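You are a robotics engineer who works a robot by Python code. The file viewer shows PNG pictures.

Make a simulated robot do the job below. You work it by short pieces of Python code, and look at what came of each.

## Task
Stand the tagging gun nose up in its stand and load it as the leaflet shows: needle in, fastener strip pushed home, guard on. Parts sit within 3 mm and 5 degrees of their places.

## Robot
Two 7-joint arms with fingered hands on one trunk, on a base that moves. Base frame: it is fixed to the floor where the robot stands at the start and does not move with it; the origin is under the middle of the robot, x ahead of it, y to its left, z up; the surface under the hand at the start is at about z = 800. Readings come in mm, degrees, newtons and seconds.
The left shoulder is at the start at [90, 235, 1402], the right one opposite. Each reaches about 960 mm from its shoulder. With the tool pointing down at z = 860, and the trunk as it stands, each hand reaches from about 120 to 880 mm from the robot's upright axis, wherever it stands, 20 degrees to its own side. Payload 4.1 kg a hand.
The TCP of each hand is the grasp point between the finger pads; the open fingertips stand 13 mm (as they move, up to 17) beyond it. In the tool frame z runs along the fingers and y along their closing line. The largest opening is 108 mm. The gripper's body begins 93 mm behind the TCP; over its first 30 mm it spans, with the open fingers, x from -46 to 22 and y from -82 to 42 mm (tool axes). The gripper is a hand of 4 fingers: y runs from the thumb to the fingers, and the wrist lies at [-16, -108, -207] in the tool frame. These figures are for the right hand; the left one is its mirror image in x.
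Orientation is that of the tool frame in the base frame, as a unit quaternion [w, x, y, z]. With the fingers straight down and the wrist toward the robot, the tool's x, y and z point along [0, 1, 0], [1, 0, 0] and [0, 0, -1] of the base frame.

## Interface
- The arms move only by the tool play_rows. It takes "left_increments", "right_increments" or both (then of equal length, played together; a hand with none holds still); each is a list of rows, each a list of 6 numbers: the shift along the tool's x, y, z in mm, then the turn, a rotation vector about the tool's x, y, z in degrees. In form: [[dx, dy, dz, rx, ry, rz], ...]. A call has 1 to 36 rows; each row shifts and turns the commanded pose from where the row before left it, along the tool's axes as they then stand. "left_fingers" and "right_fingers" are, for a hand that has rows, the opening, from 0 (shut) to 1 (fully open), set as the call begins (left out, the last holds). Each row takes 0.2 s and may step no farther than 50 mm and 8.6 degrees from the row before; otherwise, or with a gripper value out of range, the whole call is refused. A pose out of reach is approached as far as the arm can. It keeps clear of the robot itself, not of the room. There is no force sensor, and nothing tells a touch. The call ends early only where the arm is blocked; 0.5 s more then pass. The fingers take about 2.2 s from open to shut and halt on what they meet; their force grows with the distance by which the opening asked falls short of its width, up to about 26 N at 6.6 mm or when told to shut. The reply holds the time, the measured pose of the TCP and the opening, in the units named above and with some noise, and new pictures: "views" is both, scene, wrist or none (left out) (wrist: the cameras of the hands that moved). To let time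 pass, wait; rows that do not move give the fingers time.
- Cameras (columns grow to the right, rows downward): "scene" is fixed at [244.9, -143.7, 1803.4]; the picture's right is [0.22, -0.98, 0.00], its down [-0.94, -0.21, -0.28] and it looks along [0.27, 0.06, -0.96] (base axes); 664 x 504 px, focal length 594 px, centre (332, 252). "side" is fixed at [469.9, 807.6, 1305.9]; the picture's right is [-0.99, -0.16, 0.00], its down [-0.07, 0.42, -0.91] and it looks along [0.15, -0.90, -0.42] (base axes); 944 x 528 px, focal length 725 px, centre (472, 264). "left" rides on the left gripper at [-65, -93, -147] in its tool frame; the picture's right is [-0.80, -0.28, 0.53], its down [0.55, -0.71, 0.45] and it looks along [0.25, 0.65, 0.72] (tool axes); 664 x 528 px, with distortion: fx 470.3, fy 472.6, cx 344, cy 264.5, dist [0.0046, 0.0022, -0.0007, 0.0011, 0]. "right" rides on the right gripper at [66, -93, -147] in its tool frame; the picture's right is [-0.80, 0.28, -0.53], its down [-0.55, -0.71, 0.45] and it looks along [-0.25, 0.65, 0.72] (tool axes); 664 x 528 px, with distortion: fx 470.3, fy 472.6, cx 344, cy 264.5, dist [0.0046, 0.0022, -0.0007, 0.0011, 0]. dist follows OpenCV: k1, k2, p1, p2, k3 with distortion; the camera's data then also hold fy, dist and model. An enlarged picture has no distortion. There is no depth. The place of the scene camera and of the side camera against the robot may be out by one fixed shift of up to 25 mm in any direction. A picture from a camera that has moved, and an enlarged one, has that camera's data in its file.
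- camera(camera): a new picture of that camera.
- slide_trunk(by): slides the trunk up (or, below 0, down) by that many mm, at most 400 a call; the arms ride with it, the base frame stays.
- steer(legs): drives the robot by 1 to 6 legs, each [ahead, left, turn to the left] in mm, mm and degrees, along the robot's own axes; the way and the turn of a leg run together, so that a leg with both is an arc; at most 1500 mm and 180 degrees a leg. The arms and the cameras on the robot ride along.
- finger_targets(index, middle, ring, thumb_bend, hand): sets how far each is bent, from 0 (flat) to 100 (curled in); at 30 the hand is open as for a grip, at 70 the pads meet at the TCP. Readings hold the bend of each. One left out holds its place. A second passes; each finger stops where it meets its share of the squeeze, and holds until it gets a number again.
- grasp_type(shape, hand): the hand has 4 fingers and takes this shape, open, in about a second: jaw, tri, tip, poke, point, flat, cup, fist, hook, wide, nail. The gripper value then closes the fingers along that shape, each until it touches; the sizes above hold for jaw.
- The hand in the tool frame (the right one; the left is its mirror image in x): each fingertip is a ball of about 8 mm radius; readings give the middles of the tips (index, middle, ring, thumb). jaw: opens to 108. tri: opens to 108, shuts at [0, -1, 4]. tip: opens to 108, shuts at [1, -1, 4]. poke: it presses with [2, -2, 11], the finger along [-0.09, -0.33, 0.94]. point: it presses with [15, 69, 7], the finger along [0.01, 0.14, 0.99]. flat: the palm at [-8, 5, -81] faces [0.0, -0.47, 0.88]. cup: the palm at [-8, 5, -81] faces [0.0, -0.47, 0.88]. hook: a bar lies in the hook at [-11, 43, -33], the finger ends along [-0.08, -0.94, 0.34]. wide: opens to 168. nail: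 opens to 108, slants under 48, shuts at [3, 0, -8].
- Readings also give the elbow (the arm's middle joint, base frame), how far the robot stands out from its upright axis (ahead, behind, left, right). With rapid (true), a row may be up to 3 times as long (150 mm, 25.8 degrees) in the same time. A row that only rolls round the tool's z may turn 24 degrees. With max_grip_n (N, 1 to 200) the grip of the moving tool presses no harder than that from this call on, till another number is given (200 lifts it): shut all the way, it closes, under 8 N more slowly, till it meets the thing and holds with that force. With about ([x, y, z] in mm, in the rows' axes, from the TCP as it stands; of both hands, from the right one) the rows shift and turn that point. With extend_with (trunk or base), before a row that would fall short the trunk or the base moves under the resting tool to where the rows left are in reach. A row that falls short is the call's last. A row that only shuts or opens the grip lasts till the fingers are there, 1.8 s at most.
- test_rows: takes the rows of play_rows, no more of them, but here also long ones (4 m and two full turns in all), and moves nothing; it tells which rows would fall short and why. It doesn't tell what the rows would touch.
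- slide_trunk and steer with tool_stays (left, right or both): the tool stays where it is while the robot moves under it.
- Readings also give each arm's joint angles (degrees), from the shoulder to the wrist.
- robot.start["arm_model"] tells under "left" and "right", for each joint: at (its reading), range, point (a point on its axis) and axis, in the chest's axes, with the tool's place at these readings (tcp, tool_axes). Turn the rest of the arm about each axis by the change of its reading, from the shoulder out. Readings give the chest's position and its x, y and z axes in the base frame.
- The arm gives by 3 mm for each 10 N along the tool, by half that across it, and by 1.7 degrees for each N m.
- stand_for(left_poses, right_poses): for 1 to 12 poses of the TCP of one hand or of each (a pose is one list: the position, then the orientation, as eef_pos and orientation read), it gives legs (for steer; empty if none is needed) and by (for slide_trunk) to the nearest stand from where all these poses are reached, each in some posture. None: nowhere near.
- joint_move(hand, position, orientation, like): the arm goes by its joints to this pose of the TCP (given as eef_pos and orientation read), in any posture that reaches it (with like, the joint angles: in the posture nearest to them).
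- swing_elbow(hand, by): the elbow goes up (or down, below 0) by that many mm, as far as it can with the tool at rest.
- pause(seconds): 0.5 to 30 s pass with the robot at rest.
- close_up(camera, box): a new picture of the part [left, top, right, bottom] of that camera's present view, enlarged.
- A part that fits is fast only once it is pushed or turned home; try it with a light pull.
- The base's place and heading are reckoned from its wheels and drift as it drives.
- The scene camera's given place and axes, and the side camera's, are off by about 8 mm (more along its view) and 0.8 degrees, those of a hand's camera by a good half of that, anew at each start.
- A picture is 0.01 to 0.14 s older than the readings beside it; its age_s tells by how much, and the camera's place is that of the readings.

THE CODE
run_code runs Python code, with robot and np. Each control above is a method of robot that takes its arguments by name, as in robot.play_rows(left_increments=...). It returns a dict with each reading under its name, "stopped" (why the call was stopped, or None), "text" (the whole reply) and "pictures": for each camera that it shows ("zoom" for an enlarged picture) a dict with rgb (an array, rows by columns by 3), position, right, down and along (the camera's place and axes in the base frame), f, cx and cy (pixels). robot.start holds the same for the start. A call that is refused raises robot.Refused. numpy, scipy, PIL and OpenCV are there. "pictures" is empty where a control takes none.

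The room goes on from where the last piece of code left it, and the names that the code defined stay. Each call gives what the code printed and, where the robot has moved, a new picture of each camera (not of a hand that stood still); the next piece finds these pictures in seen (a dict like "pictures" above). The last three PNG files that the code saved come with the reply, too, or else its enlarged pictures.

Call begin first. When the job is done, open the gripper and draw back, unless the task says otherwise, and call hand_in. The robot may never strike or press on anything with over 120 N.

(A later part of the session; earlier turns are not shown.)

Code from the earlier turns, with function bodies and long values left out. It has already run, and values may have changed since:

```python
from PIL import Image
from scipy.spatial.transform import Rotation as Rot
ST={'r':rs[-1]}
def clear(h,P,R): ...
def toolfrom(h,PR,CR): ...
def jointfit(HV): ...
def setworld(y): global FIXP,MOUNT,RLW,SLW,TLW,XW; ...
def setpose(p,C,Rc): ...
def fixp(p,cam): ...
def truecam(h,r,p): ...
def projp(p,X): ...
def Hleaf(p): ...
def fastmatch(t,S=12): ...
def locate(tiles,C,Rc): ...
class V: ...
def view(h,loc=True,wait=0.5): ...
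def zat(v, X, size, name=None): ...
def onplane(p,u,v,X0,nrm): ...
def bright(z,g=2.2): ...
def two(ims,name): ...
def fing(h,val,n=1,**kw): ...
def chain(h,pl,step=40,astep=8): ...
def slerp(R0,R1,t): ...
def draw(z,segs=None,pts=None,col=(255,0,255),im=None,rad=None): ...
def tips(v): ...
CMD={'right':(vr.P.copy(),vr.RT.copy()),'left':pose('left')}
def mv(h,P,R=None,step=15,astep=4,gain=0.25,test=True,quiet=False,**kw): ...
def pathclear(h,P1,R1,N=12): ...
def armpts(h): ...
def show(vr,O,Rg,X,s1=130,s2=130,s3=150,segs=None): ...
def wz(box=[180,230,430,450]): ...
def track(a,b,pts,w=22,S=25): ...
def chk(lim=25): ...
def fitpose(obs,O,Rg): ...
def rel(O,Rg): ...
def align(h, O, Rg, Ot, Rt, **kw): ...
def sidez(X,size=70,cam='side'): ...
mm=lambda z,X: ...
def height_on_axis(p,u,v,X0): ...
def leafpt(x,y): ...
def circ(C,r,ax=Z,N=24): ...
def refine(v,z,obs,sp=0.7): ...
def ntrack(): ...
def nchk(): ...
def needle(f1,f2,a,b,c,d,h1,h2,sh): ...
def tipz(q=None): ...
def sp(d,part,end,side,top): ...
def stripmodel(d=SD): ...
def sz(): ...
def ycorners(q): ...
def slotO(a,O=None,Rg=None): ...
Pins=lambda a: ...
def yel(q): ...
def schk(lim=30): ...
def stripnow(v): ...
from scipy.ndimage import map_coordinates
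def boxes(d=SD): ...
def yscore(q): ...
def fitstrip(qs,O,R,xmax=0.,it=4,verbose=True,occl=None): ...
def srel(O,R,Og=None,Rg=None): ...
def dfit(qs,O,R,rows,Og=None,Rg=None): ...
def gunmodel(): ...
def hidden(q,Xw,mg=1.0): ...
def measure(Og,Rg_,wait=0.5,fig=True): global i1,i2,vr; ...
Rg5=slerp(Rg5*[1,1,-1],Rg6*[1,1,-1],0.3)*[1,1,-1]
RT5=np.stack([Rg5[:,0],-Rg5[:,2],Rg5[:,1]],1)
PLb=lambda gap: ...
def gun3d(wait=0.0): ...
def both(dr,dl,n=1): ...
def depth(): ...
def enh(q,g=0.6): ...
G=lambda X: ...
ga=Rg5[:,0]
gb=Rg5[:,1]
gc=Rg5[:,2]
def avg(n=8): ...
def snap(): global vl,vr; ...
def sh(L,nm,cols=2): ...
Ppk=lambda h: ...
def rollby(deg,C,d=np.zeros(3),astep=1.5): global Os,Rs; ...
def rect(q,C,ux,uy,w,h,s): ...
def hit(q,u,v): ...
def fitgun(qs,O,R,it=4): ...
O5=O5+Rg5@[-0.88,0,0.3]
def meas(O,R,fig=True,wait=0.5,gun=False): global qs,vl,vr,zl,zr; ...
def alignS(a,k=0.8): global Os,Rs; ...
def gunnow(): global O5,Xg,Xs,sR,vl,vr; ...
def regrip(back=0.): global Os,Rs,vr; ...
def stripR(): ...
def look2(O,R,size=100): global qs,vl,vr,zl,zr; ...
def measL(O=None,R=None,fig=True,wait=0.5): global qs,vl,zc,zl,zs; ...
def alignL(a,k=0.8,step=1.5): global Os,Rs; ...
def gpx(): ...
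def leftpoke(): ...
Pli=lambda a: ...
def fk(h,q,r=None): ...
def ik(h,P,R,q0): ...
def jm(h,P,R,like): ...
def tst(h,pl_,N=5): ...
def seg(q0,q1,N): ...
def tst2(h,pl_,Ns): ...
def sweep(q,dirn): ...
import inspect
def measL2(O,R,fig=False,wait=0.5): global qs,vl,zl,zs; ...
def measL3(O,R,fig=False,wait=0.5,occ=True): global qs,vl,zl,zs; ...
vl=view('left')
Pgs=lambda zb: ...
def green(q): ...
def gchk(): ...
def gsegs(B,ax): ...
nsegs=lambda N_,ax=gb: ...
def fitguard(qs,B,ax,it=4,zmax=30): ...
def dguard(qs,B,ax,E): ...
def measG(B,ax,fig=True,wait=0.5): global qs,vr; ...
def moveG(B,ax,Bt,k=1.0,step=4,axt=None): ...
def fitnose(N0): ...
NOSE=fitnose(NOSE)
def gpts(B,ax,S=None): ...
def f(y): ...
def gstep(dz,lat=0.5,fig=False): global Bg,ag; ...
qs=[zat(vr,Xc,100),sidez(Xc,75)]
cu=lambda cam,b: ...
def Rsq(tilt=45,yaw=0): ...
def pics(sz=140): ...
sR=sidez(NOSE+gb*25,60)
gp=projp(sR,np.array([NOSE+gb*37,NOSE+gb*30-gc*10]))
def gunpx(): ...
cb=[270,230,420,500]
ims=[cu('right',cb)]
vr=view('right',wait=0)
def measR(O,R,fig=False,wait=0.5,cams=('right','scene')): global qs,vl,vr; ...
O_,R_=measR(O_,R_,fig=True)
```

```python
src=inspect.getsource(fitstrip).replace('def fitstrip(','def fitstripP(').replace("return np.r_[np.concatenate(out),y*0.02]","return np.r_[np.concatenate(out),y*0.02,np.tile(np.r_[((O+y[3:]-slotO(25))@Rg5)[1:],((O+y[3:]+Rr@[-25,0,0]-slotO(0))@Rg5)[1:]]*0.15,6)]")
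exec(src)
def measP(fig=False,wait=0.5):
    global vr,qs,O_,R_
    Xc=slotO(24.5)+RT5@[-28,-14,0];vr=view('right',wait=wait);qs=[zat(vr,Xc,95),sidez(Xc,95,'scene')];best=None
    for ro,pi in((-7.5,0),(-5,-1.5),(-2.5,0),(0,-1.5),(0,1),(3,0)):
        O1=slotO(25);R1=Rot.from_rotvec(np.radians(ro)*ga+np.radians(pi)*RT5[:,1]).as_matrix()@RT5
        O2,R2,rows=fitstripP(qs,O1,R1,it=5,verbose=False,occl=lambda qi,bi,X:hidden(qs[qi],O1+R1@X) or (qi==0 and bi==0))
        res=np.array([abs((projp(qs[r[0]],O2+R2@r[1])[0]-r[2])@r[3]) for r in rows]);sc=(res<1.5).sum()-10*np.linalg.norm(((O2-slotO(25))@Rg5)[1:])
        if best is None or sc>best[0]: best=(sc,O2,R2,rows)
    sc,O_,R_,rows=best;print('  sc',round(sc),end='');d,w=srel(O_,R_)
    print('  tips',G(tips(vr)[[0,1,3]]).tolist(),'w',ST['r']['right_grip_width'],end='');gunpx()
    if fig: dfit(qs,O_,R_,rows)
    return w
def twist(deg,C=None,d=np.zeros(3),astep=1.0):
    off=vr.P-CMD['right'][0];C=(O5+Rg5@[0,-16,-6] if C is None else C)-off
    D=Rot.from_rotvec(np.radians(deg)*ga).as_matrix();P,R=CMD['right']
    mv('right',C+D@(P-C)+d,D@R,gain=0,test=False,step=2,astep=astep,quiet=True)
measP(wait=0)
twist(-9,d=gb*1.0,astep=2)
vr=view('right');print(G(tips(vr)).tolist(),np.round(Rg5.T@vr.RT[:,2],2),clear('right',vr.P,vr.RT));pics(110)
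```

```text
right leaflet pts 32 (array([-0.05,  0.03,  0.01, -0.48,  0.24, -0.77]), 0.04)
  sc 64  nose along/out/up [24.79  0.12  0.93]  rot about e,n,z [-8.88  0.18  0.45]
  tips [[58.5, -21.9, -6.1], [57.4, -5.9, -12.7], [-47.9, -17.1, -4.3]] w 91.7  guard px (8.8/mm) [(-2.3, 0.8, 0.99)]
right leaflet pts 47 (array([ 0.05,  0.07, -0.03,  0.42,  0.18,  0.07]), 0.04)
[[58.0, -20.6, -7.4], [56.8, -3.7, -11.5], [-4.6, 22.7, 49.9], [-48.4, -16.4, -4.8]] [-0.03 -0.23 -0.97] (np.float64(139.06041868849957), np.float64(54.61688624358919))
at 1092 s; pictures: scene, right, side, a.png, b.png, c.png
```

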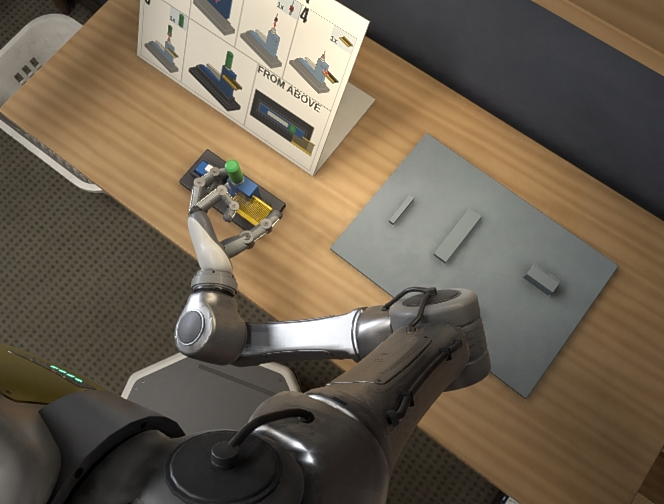

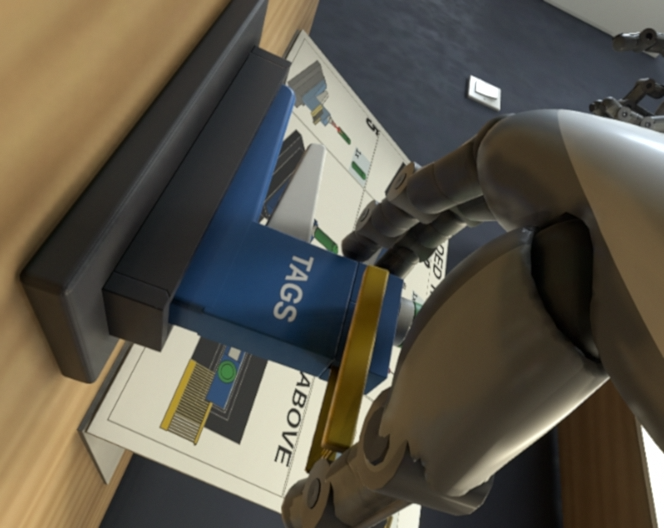

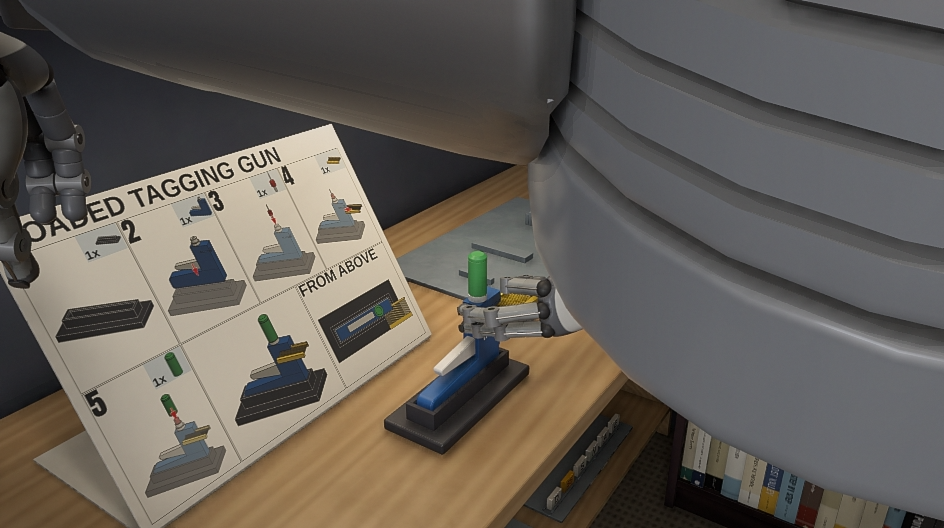

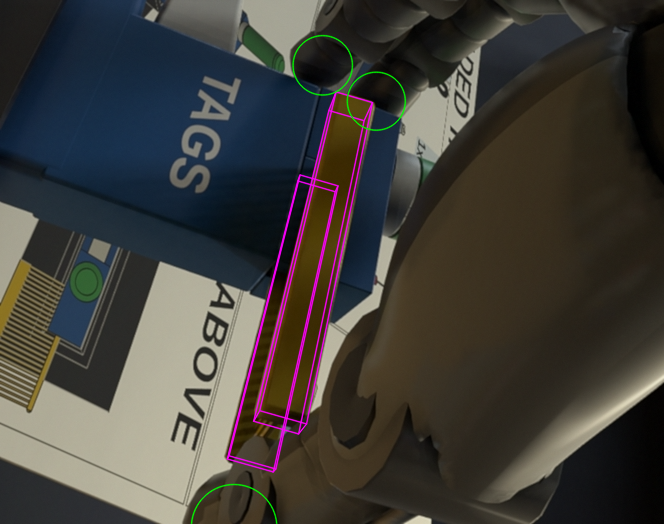

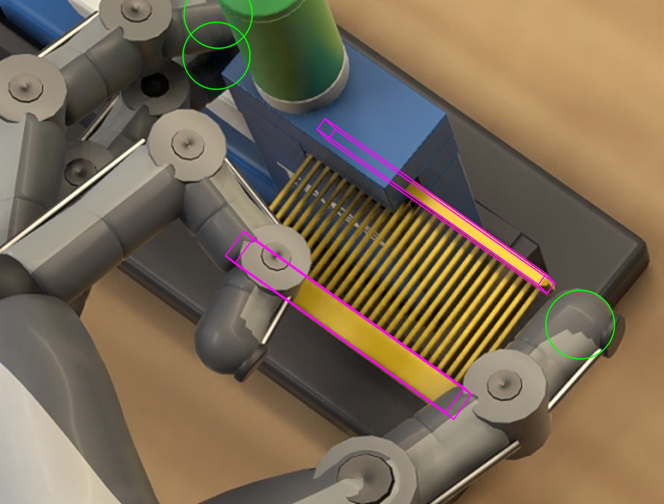

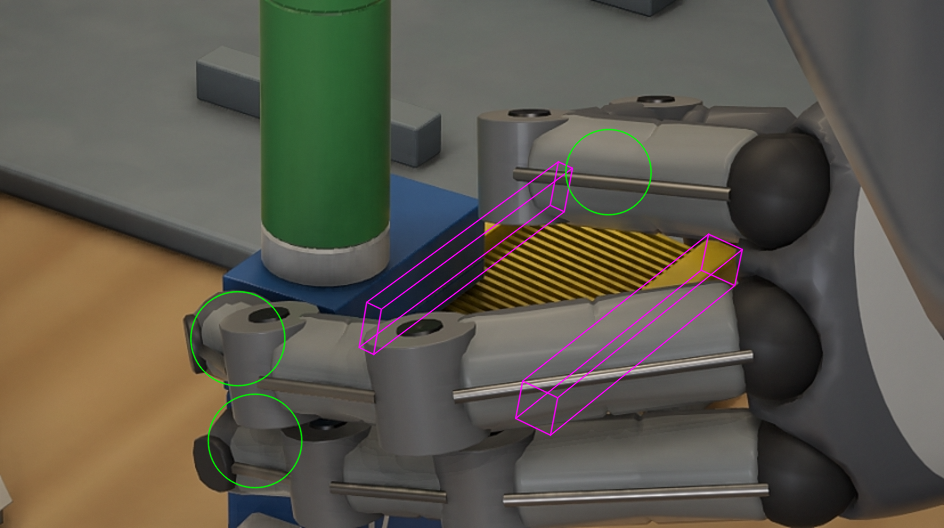

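```python
fing('right',0.80,max_grip_n=5)
fing('right',0.68,max_grip_n=5)
w=measP()
for i in range(3):
    twist(2.7);w=measP(fig=True)
    if w[0]>-1.0: break
```

```text
open 0.8 85.8 [39.0, 39.0, 98.0, 38.0] [[8.6, 48.7, 4.3], [-9.0, 48.9, 3.6], [-27.0, -8.9, -64.2], [-5.8, -48.4, 2.9]]
open 0.68 80.9 [42.0, 40.0, 100.0, 40.0] [[9.4, 46.1, 3.8], [-8.8, 48.6, 3.8], [-27.3, -6.5, -69.4], [-5.8, -48.4, 2.9]]
right leaflet pts 46 (array([ 0.01,  0.06,  0.02,  0.55, -0.06, -0.04]), 0.06)
  sc 76  nose along/out/up [27.03  0.05  0.35]  rot about e,n,z [-7.35  0.81  0.4 ]
  tips [[51.6, -21.9, -7.0], [52.2, -4.0, -11.2], [-45.1, -17.4, -4.4]] w 81.8  guard px (8.8/mm) [(2.0, -0.2, 0.99)]
right leaflet pts 43 (array([-0.08,  0.02,  0.07,  0.42, -0.26, -0.2 ]), 0.06)
  sc 63  nose along/out/up [26.87  0.57 -0.01]  rot about e,n,z [-6.4   0.39  0.66]
  tips [[51.9, -21.8, -7.0], [52.3, -4.2, -12.0], [-44.3, -16.1, -4.8]] w 81.0  guard px (8.8/mm) [(-4.1, -1.1, 0.99)]
right leaflet pts 35 (array([-0.04,  0.02, -0.06,  0.61, -0.61,  0.41]), 0.07)
  sc 60  nose along/out/up [26.49  0.86 -1.21]  rot about e,n,z [-2.93  0.76  0.45]
  tips [[50.4, -23.1, -6.2], [50.4, -4.2, -12.6], [-45.1, -15.7, -2.8]] w 77.5  guard px (8.8/mm) [(3.1, -4.1, 0.96)]
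right leaflet pts 34 (array([ 0.01, -0.01, -0.  , -0.67, -0.44, -0.33]), 0.04)
  sc 61  nose along/out/up [23.91  0.74  0.65]  rot about e,n,z [-7.05 -0.12  0.54]
  tips [[50.6, -23.0, -6.1], [50.7, -4.4, -13.3], [-44.6, -15.5, -3.1]] w 77.4  guard px (8.8/mm) [(-0.4, -2.9, 0.98)]
at 1112 s; pictures: scene, right, side, a.png, b.png
```

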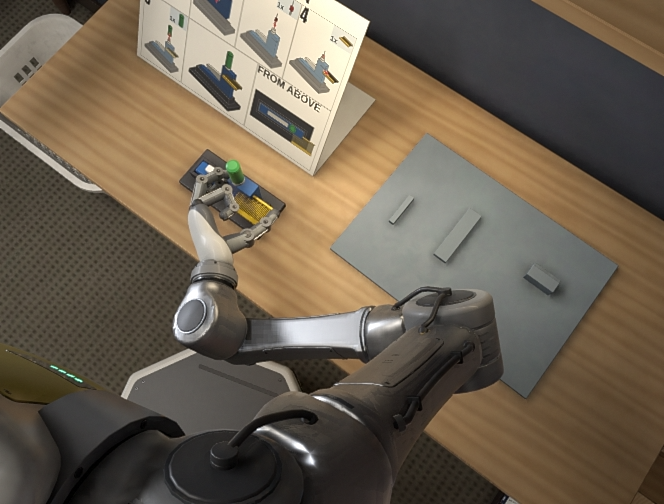

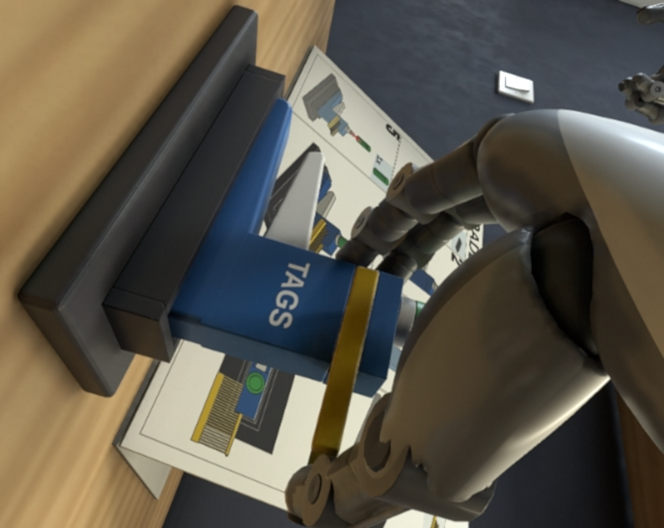

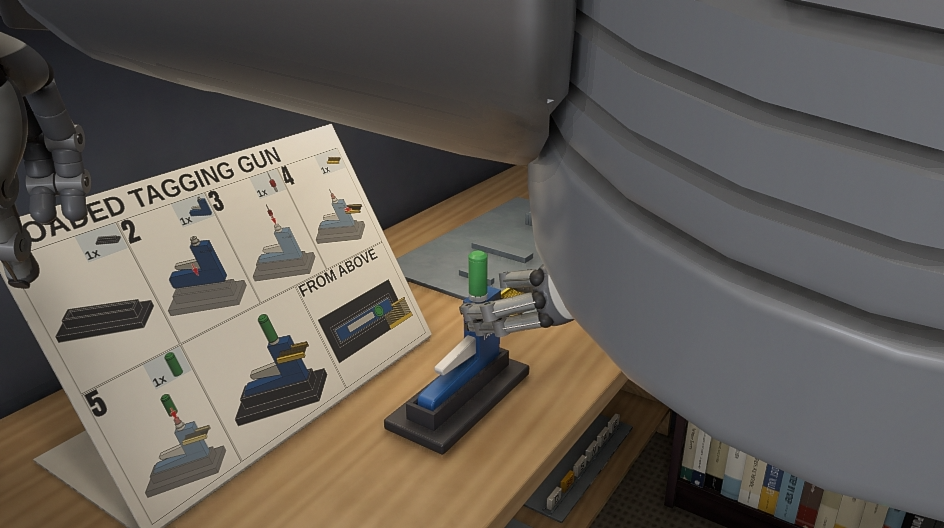

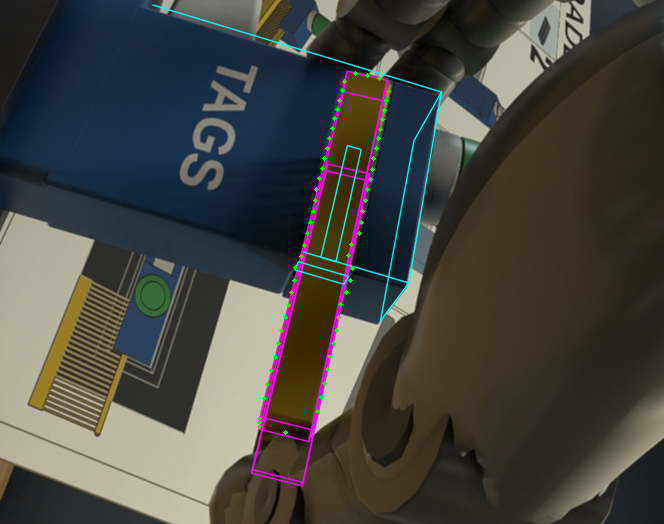

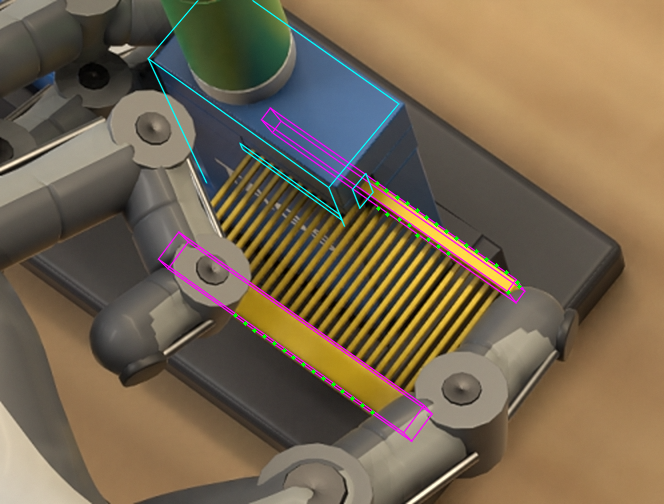

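```python
fing('right',0.97);gunpx()
def Rpinch(Th,Fm,tilt,thx=-5.8):
    # hand frame with the thumb ball at Th and the middle of both finger balls at Fm (gun coords)
    Th=O5+Rg5@Th;Fm=O5+Rg5@Fm;L=np.linalg.norm(Fm-Th);u=(Fm-Th)/L
    t=np.radians(tilt);z=-np.cos(t)*gb-np.sin(t)*gc;z-=u*(z@u);z/=np.linalg.norm(z)
    tl=np.array([thx,-L/2+0.5,3.0]);fl=np.array([0.3,L/2+0.5,4.0]);ul=(fl-tl)/np.linalg.norm(fl-tl);zl=np.array([0,0,1.]);zl-=ul*(zl@ul);zl/=np.linalg.norm(zl)
    R=np.stack([np.cross(u,z),u,z],1)@np.stack([np.cross(ul,zl),ul,zl],1).T
    return Th-R@tl,R
Pq2,Rq2=Rpinch([-44.0,-20.8,26.0],[52.5,-16.5,-10.0],70,-6.3)
print(G(Pq2),np.round(Rg5.T@Rq2,2))
for nm,t in (('idx',[10,52,4]),('mid',[-9.3,52,4]),('idx open',[10,60,4]),('mid open',[-9.3,60,4]),('th open',[-7.3,-60,3]),('th dip open',[-8,-56,-27]),('ring pip',[-28,27.7,-30.7]),('ring dip',[-28,-3,-43]),('mid dip',[-9,60,-13])): print(nm,G(Pq2+Rq2@t))
vr=view('right');off=vr.P-CMD['right'][0]
tst('right',[(CMD['right'][0]-CMD['right'][1][:,2]*60,CMD['right'][1]),(Pq2-off-Rq2[:,2]*45,Rq2),(Pq2-off,Rq2)],8)
q=ik('right',Pq2,Rq2,np.array(ST['r']['right_joint angles']));print(np.round(q),clear('right',Pq2,Rq2))
```

```text
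open 0.97 104.3 [30.0, 32.0, 96.0, 31.0] [[9.8, 59.6, 4.4], [-9.1, 60.1, 3.9], [-26.5, -8.1, -61.0], [-6.8, -59.8, 1.9]]
  guard px (8.8/mm) [(0.1, -1.2, 0.99)]
[  5.6 -20.2  12.2] [[ 0.23  0.93 -0.3 ]
 [-0.92  0.1  -0.37]
 [ 0.31 -0.36 -0.88]]
idx [ 54.9 -25.4  -7. ]
mid [ 50.5  -7.6 -13.1]
idx open [ 62.3 -24.6  -9.9]
mid open [ 57.9  -6.8 -16. ]
th open [-52.5 -20.8  28.9]
th dip open [-40.   -8.5  53.6]
ring pip [34.2 20.  20.3]
ring dip [ 9.4 21.4 42.2]
mid dip [63.1 -0.7 -1. ]
right leaflet pts 35 (array([ 0.  ,  0.04, -0.07, -0.68, -0.35, -0.3 ]), 0.05)
right every row is in reach
right fingertips at the last pose, as now bent (base frame): [[581.0, 118.0, 889.0], [585.0, 112.0, 907.0], [496.0, 99.0, 940.0], [497.0, 31.0, 893.0]]
[  30.   19. -104.   94.  -48.  -95.   42.] (np.float64(132.69388373470966), np.float64(55.80022750608566))
at 1114 s; pictures: scene, right, side, 3513_zoom.png, 3514_zoom.png, 3515_zoom.png
```

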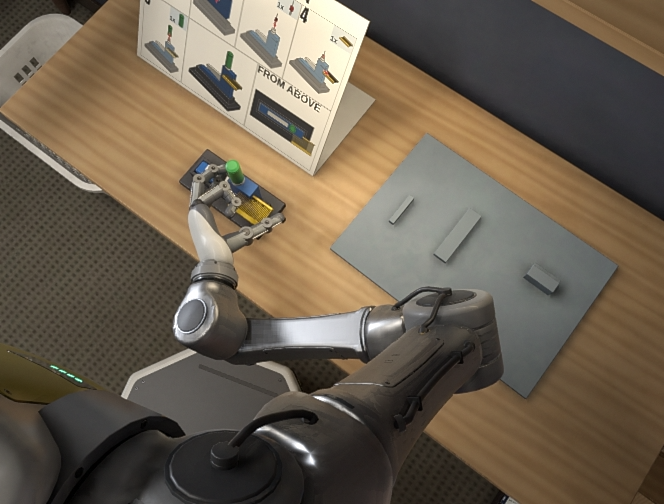

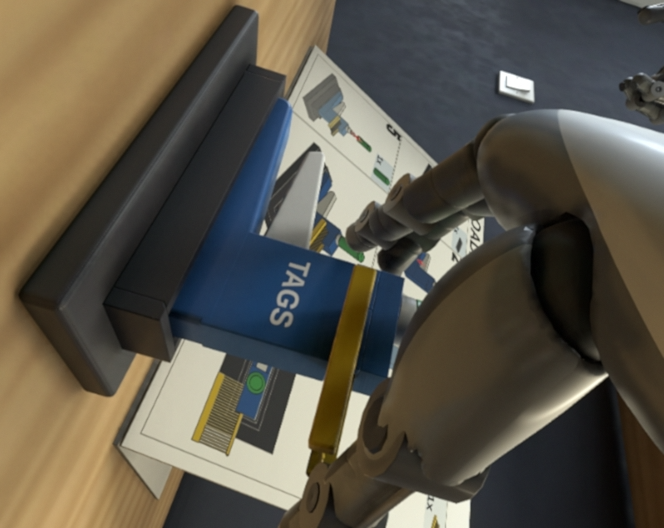

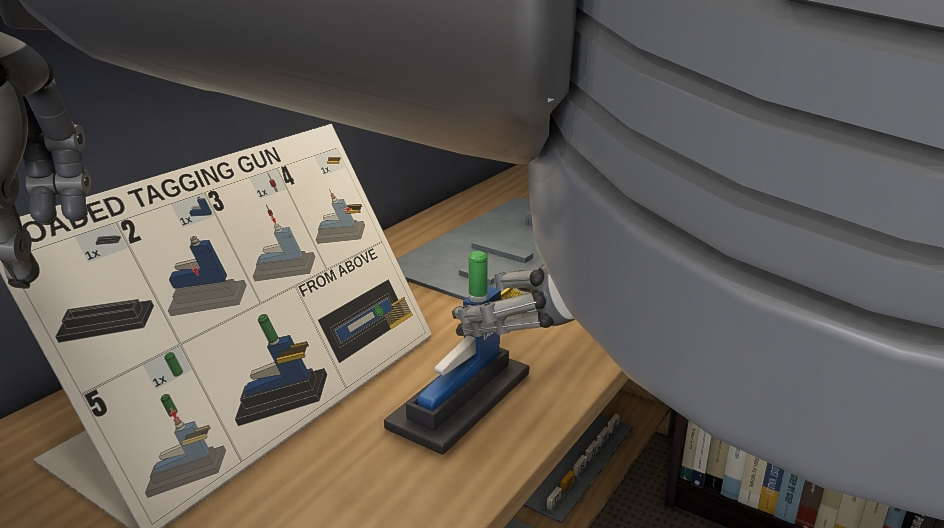

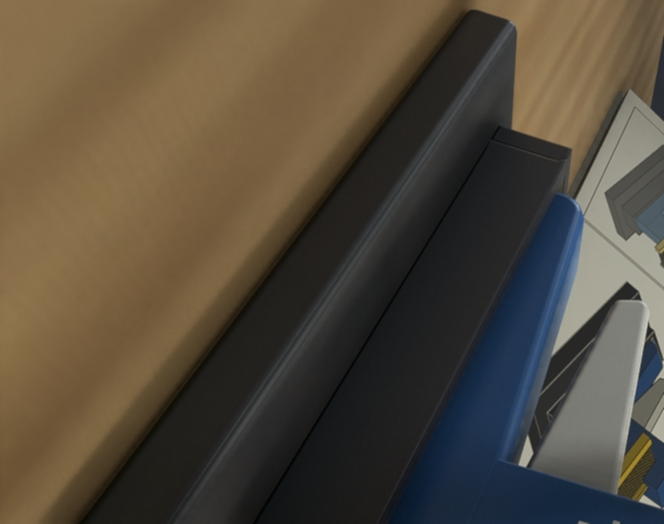

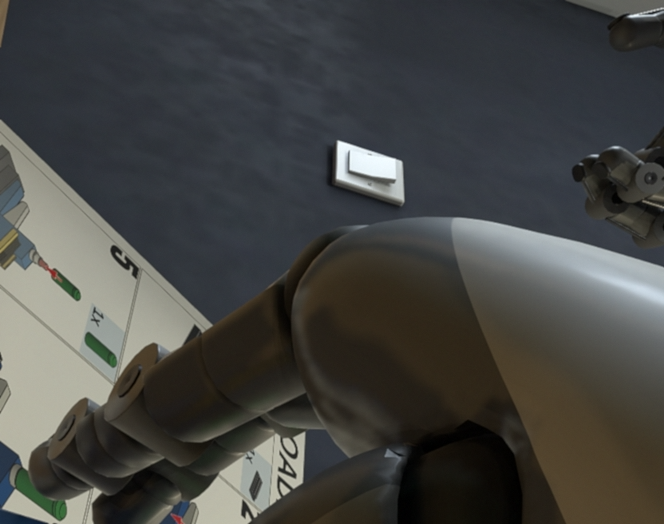

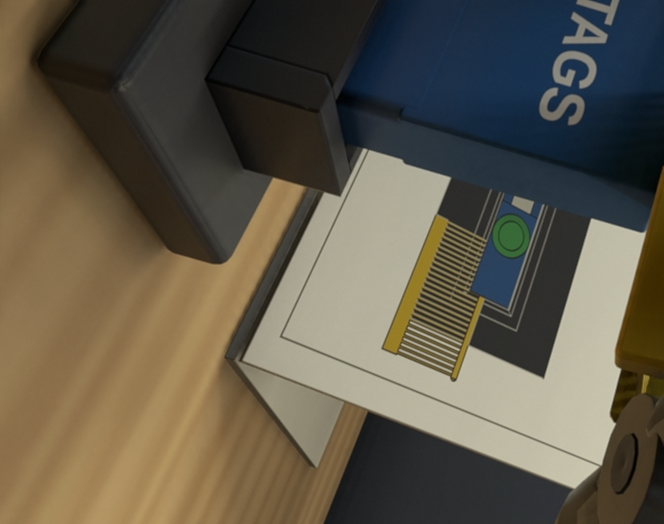

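```python
mv('right',Pq2-off,Rq2,gain=0,step=3,astep=2.5)
fing('right',0.89,max_grip_n=4)
vr=view('right');print(G(vr.P),G(Pq2),G(tips(vr)).tolist());gunpx()
O_,R_=slotO(24.8)+gb*0.8,Rot.from_rotvec(np.radians(-7.7)*ga+np.radians(0.8)*RT5[:,1]).as_matrix()@RT5
def railb(q=None):
    # height (gun b) of the thick rail's outer face, near its nose and its tail, from the wrist camera
    q=q or zat(vr,O5+Rg5@[-5,-18,28],90);Y=yscore(q);out=[]
    for a in (18,-25):
        bs=np.arange(-30,-5,0.05);uv=projp(q,O5+np.c_[np.full(len(bs),a),bs,np.full(len(bs),28.5)]@Rg5.T)
        pr=map_coordinates(Y,[uv[:,1]-0.5,uv[:,0]-0.5],order=1)>8
        out.append((round(bs[pr].min(),1),round(bs[pr].max(),1)) if pr.any() else None)
    return out
print(railb());pics(110)
```

```text
right at [542.3  77.8 895.1] err [4.77 1.66 0.09] [ 0.56 -0.22  0.07] q [30, 19, -104, 94, -49, -96, 43] w 102.7
open 0.89 96.3 [35.0, 34.0, 95.0, 36.0] [[8.4, 51.3, 5.9], [-9.1, 56.2, 3.7], [-26.9, -7.4, -59.7], [-7.0, -54.0, 1.4]]
right leaflet pts 44 (array([ 0.01,  0.05,  0.01,  0.49, -0.4 ,  0.67]), 0.07)
[  4.9 -20.3  11.7] [  5.6 -20.2  12.2] [[52.6, -24.5, -9.4], [53.7, -7.1, -14.7], [9.4, 26.1, 58.2], [-47.2, -20.5, 27.7]]
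  guard px (8.8/mm) [(1.3, -1.0, 0.99)]
[(np.float64(-24.3), np.float64(-16.9)), (np.float64(-24.6), np.float64(-16.0))]
at 1118 s; pictures: scene, right, side, a.png, b.png, c.png
```

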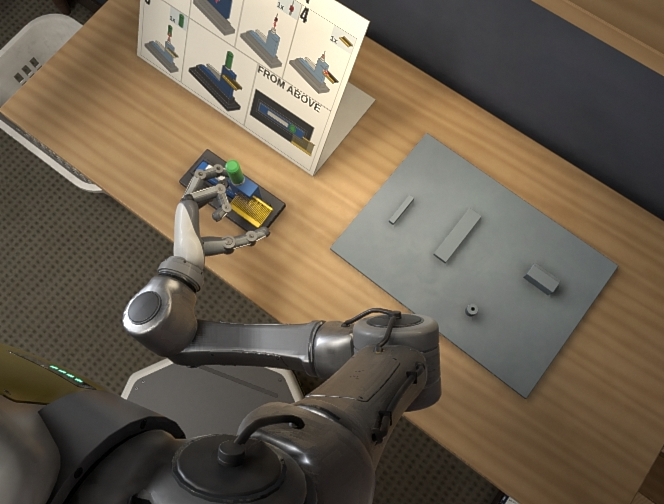

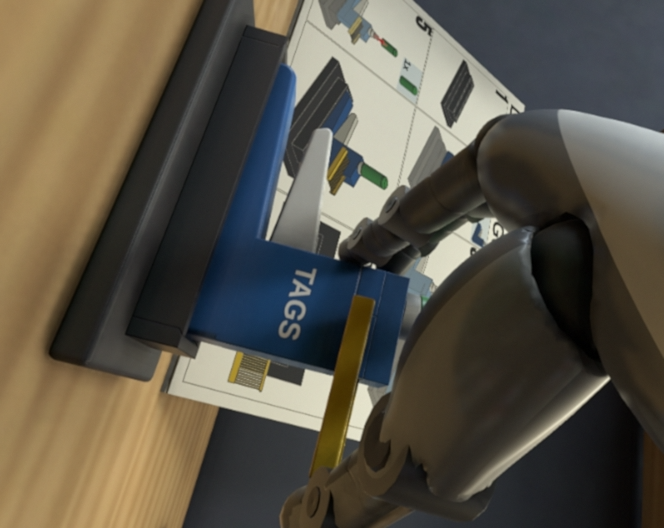

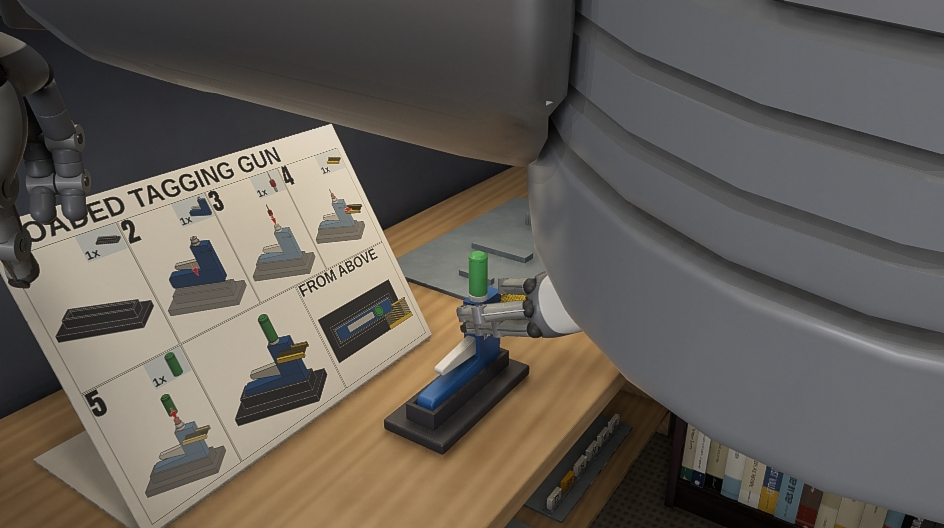

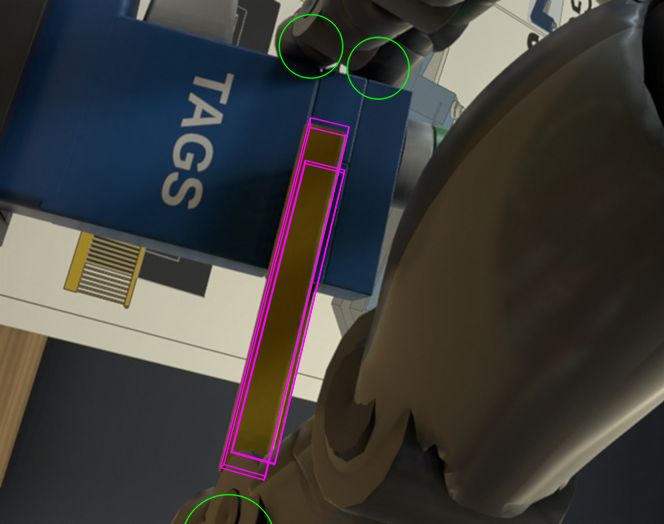

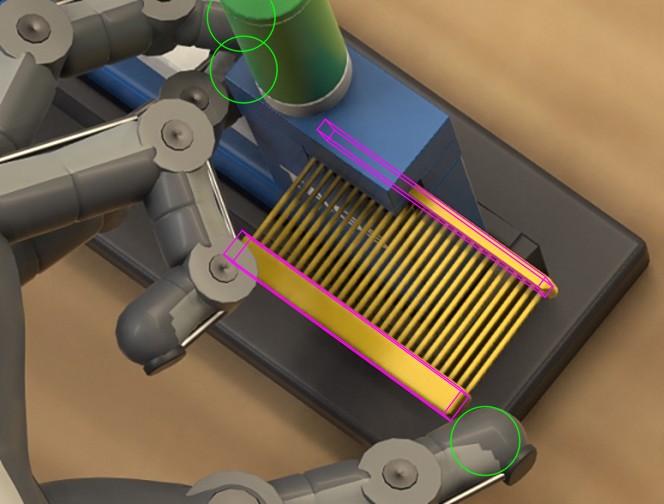

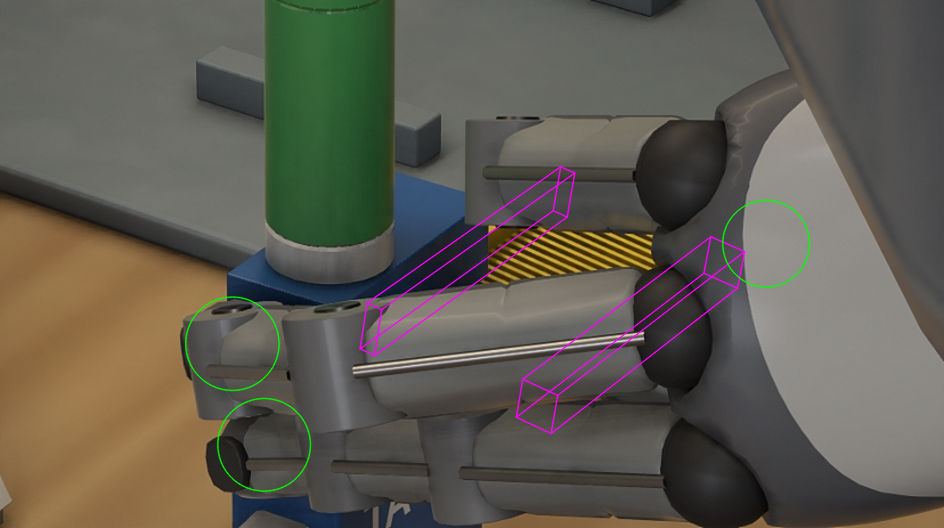

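```python
both(ga*0.8,0*ga,1)
fing('right',0.75,max_grip_n=4)
def st(wait=0.5):
    global vr
    vr=view('right',wait=wait);rb=railb();print('  rail b',[tuple(map(float,x)) for x in rb],'tips',G(tips(vr)[[0,1,3]]).tolist(),'w',ST['r']['right_grip_width'],end='');gunpx();return rb
rb=st()
def lift(h):
    T=tips(vr);C=(T[0]+T[1])/2;v=T[3]-C;ax=np.cross(v,gb);ax/=np.linalg.norm(ax);C=C-(vr.P-CMD['right'][0])
    D=Rot.from_rotvec(ax*h/np.linalg.norm(v)).as_matrix();P,R=CMD['right']
    mv('right',C+D@(P-C),D@R,gain=0,test=False,step=1,astep=0.5,quiet=True)
for i in range(2):
    lift(2.2);rb=st()
pics(110)
```

```text
open 0.75 90.4 [35.0, 36.0, 100.0, 39.0] [[10.6, 54.2, 5.1], [-8.5, 54.3, 4.6], [-27.0, -5.8, -66.7], [-5.8, -51.2, 2.4]]
right leaflet pts 43 (array([ 0.03,  0.03,  0.04, -0.39, -0.39,  0.26]), 0.07)
  rail b [(-21.9, -14.6), (-23.7, -15.5)] tips [[56.9, -25.4, -8.4], [52.6, -7.6, -14.0], [-43.3, -20.3, 26.0]] w 91.5  guard px (8.8/mm) [(-10.5, -1.7, 0.98)]
right leaflet pts 44 (array([-0.02,  0.01, -0.01,  0.69, -0.92,  1.2 ]), 0.07)
  rail b [(-19.3, -11.9), (-24.4, -13.5)] tips [[57.0, -25.1, -9.3], [52.2, -6.7, -13.9], [-43.1, -18.3, 25.0]] w 91.0  guard px (8.8/mm) [(-23.7, -6.3, 0.97)]
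right leaflet pts 42 (array([-0.04, -0.01, -0.01,  0.35, -0.57,  0.59]), 0.07)
  rail b [(-18.3, -10.9), (-23.1, -12.0)] tips [[55.4, -25.3, -8.4], [52.2, -7.3, -13.5], [-42.6, -16.9, 26.9]] w 86.9  guard px (8.8/mm) [(-32.1, -9.3, 0.95)]
at 1138 s; pictures: scene, right, side, a.png, b.png, c.png
```

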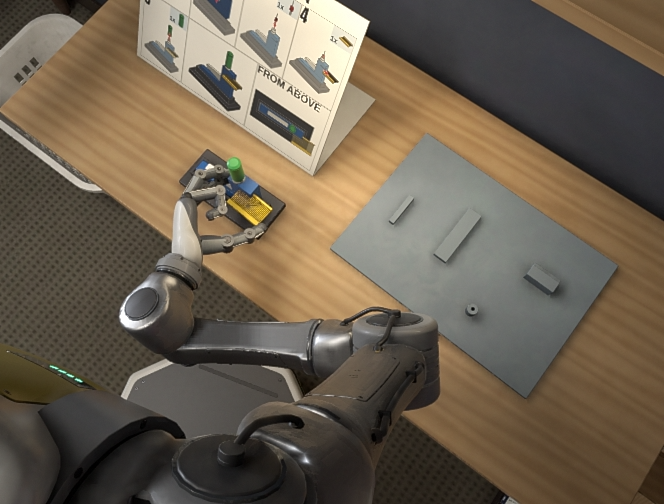

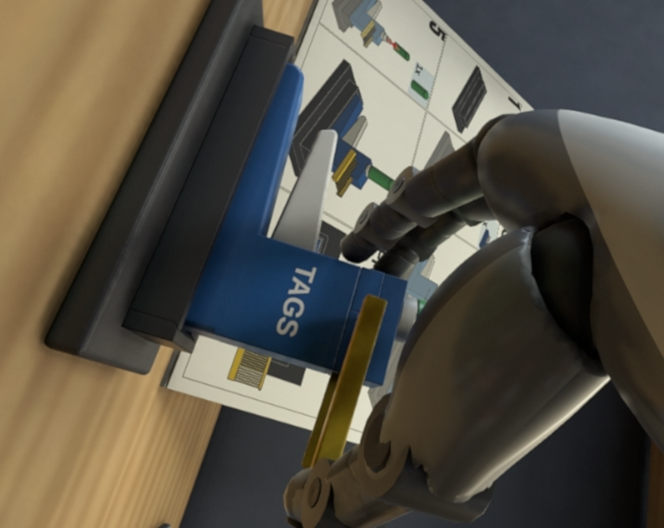

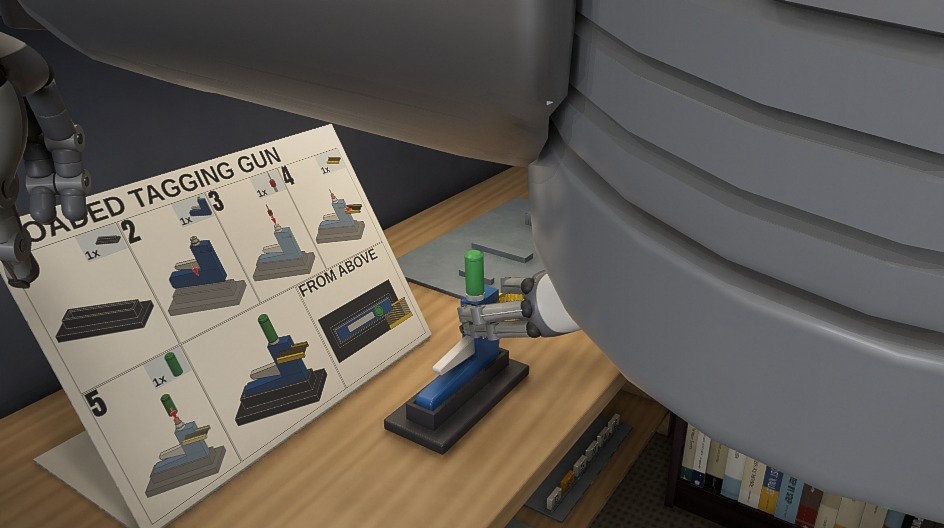

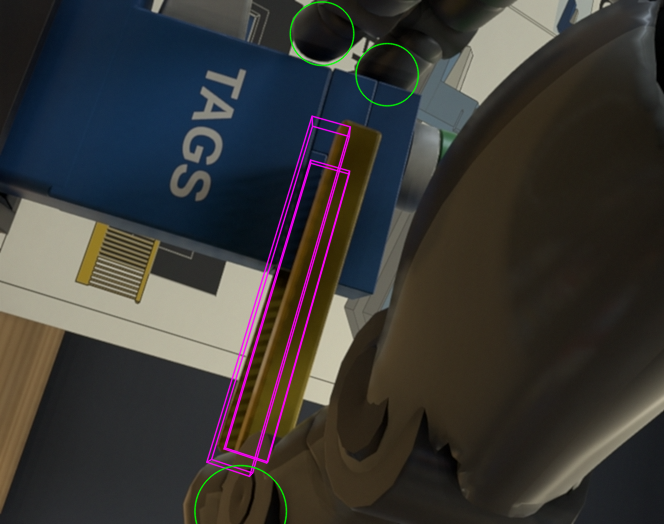

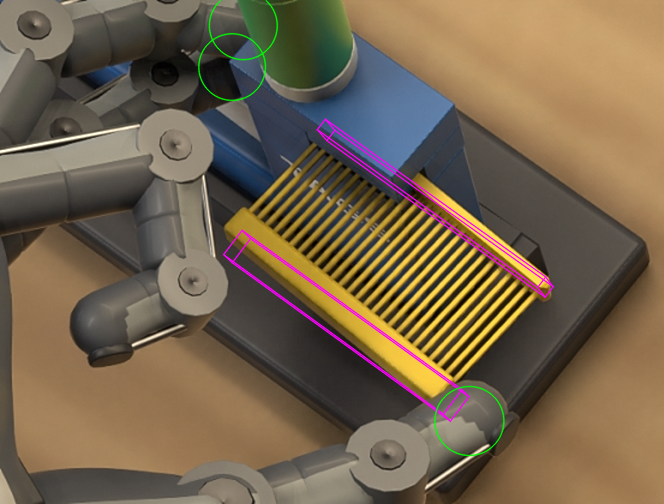

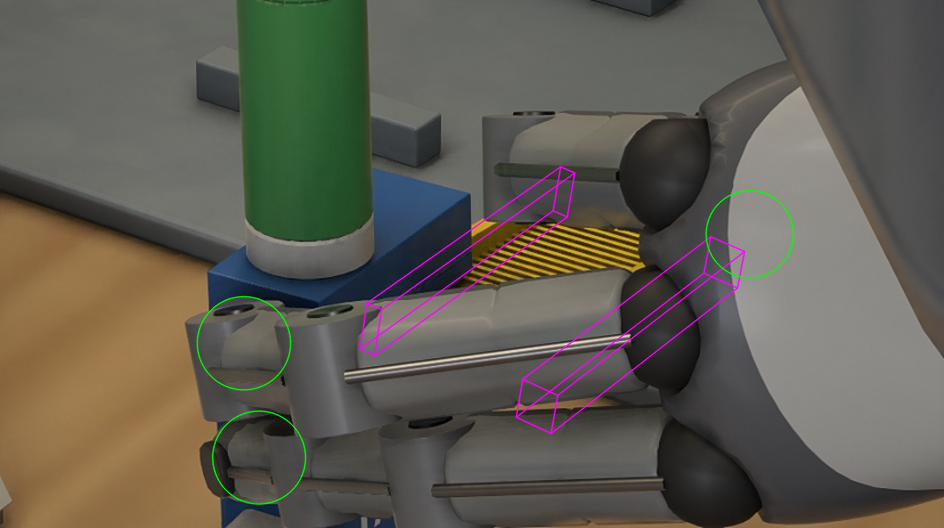

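```python
both(gc*2.0-gb*0.3,0*ga,2);rb=st()
a=zat(vr,O5+Rg5@[47,-16,-6],50);b=sidez(O5+Rg5@[50,-16,-10],50);c=sidez(O5+Rg5@[-38,-16,26],45,'scene');d=zat(vr,O5+Rg5@[-36,-16,26],45)
sh([a,d,c,b],'a.png')
stand0=sidez(O5+Rg5@[50,-100,-11],120)
```

```text
right leaflet pts 43 (array([-0.04,  0.  ,  0.  , -0.32, -1.18,  1.05]), 0.05)
  rail b [(-19.0, -11.5), (-22.9, -12.3)] tips [[55.5, -25.5, -6.8], [52.0, -7.1, -12.1], [-42.5, -17.2, 28.5]] w 87.6  guard px (8.8/mm) [(-15.1, -3.7, 0.98)]
at 1140 s; pictures: scene, side, a.png
```

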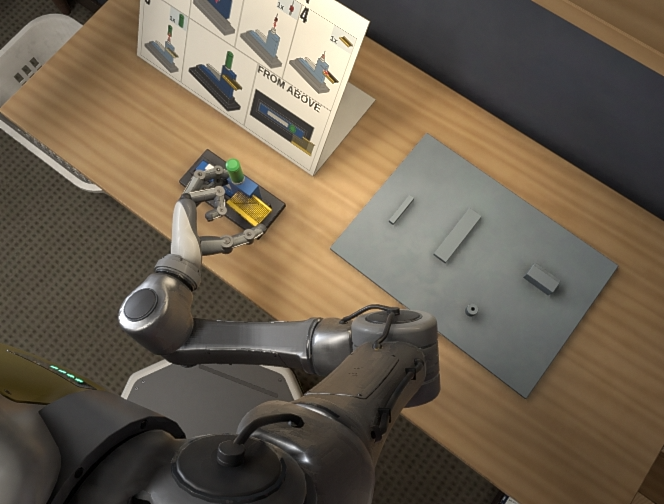

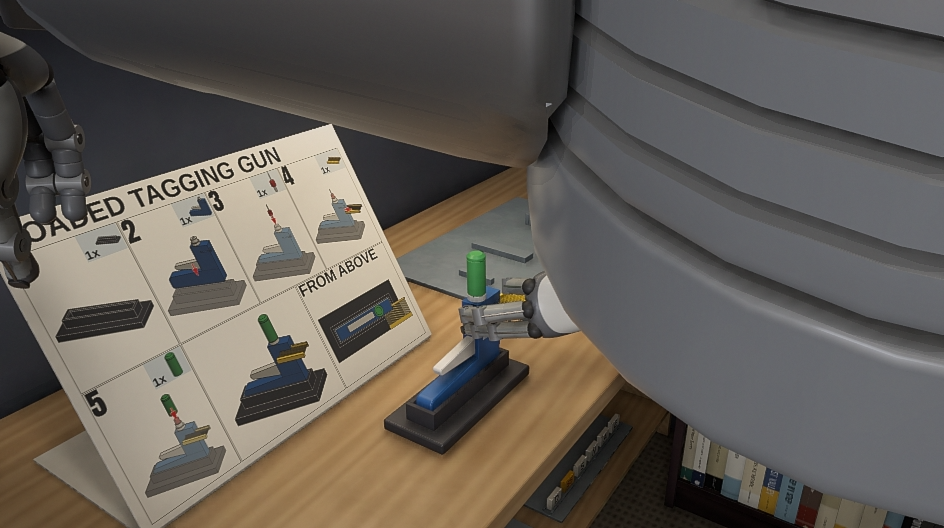

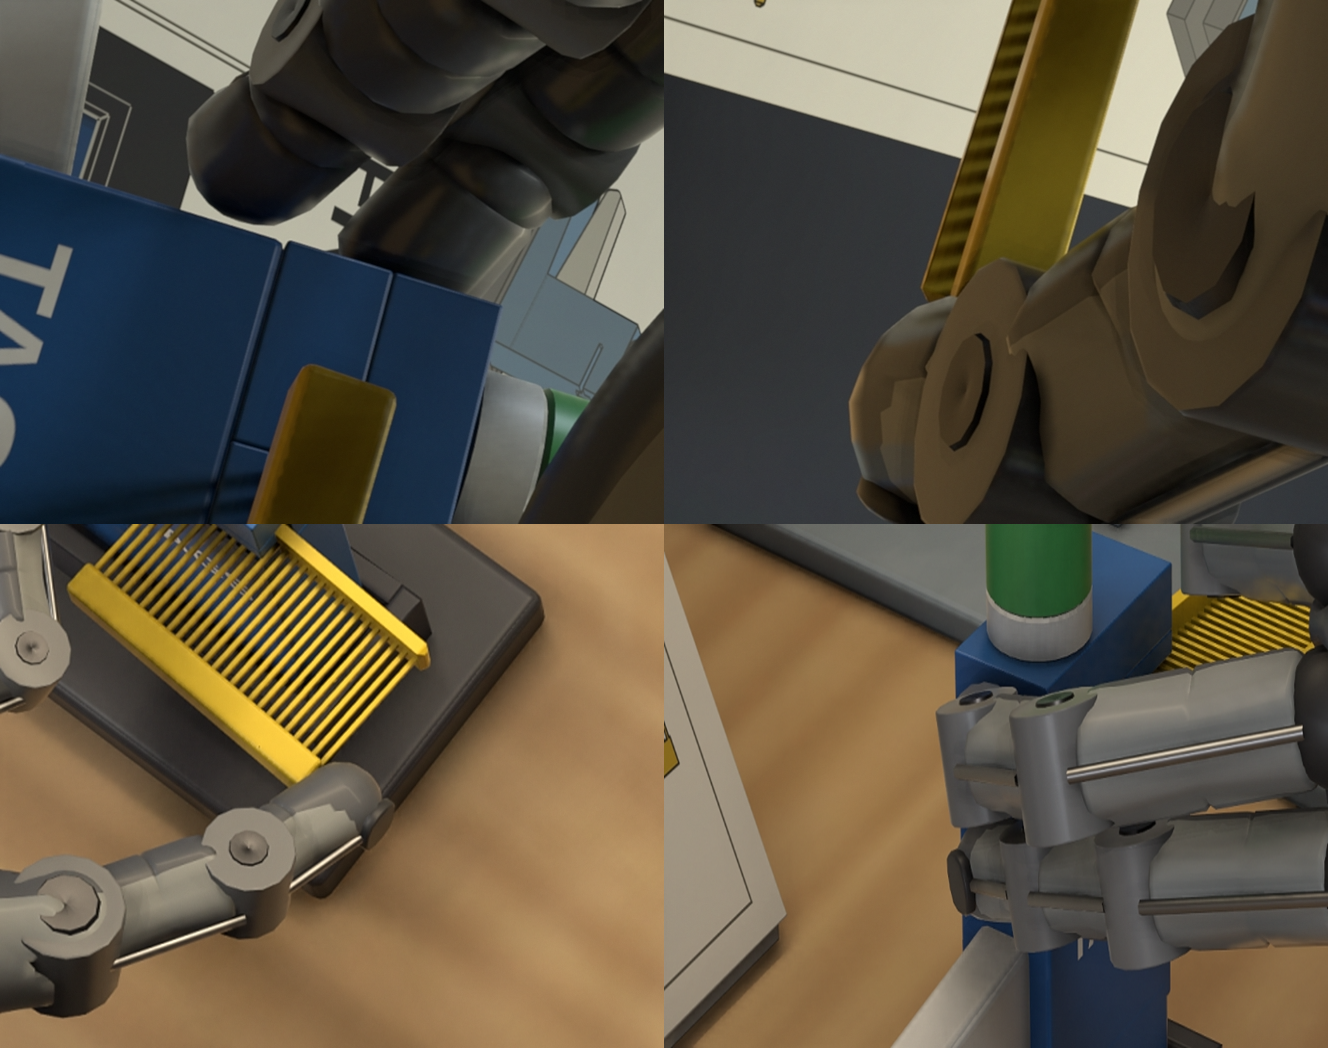

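```python
sp_=projp(stand0,O5+np.array([[120,-108,20]])@Rg5.T);print(sp_)
ims=[cu('right',cb)]
for F,op in((9,0.72),(15,0.70),(21,0.68),(200,0.66)):
    fing('right',op,max_grip_n=F);rb=st(0.6);ims.append(cu('right',cb))
    t=track(sR,sidez(NOSE+gb*25,60),gp[:1],w=60,S=70)[0];s_=track(stand0,sidez(O5+Rg5@[50,-100,-11],120),np.clip(sp_,45,[890,480]),w=25,S=15);print('  F',F,'stand',s_)
    if abs(t[0])>45 or abs(s_[0][0])>2 or ST['r']['right_grip_width']<78: print('stop');break
pics(110)
Image.fromarray(np.hstack([q['rgb'][:,150:520] if q['rgb'].shape[1]>600 else q['rgb'] for q in ims])).save('c.png')
```

```text
[[406.11 503.07]]
open 0.72 85.8 [38.0, 37.0, 100.0, 40.0] [[9.2, 50.2, 5.2], [-8.8, 52.1, 4.1], [-27.8, -3.8, -70.0], [-6.1, -49.6, 1.9]]
right leaflet pts 42 (array([ 0.02, -0.01, -0.  , -0.47, -1.13,  1.24]), 0.05)
  rail b [(-19.1, -11.7), (-22.9, -12.2)] tips [[52.4, -24.8, -6.1], [51.0, -7.6, -11.8], [-42.4, -16.5, 27.7]] w 85.8  guard px (8.8/mm) [(-16.9, -4.1, 0.98)]
  F 9 stand [(-0.2, -0.2, 0.99)]
open 0.7 82.2 [39.0, 37.0, 100.0, 42.0] [[9.9, 48.2, 5.2], [-7.4, 52.3, 3.7], [-27.8, -3.8, -70.0], [-5.2, -47.6, 2.1]]
right leaflet pts 42 (array([-0.07,  0.06,  0.11, -0.52, -0.65,  0.48]), 0.07)
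  rail b [(-19.0, -11.5), (-22.7, -12.0)] tips [[50.8, -25.6, -5.0], [51.6, -8.7, -10.8], [-40.8, -17.9, 25.9]] w 84.7  guard px (8.8/mm) [(-16.4, -3.7, 0.98)]
  F 15 stand [(-0.1, -0.1, 0.99)]
open 0.68 81.9 [39.0, 37.0, 100.0, 44.0] [[9.9, 48.2, 5.2], [-7.4, 52.3, 3.7], [-27.8, -3.8, -70.0], [-4.8, -47.6, 2.1]]
right leaflet pts 42 (array([ 0.  ,  0.03, -0.01, -0.68, -0.74,  0.01]), 0.05)
  rail b [(-19.0, -11.5), (-22.5, -11.9)] tips [[50.6, -25.3, -4.9], [51.5, -8.5, -10.7], [-40.6, -17.6, 27.0]] w 81.8  guard px (8.8/mm) [(-16.7, -3.7, 0.97)]
  F 21 stand [(-0.7, 0.2, 0.99)]
open 0.66 81.0 [39.0, 37.0, 100.0, 45.0] [[9.6, 48.4, 4.6], [-7.4, 52.3, 3.7], [-28.0, -4.3, -71.3], [-4.4, -48.7, 3.4]]
right leaflet pts 43 (array([ 0.02,  0.01,  0.02, -0.02, -0.55,  0.16]), 0.07)
  rail b [(-19.1, -11.7), (-22.6, -12.0)] tips [[51.1, -25.0, -4.2], [51.7, -8.7, -10.4], [-41.9, -18.6, 26.5]] w 81.0  guard px (8.8/mm) [(-17.3, -3.6, 0.97)]
  F 200 stand [(-1.1, -0.1, 0.99)]
at 1194 s; pictures: scene, right, side, a.png, b.png, c.png
```

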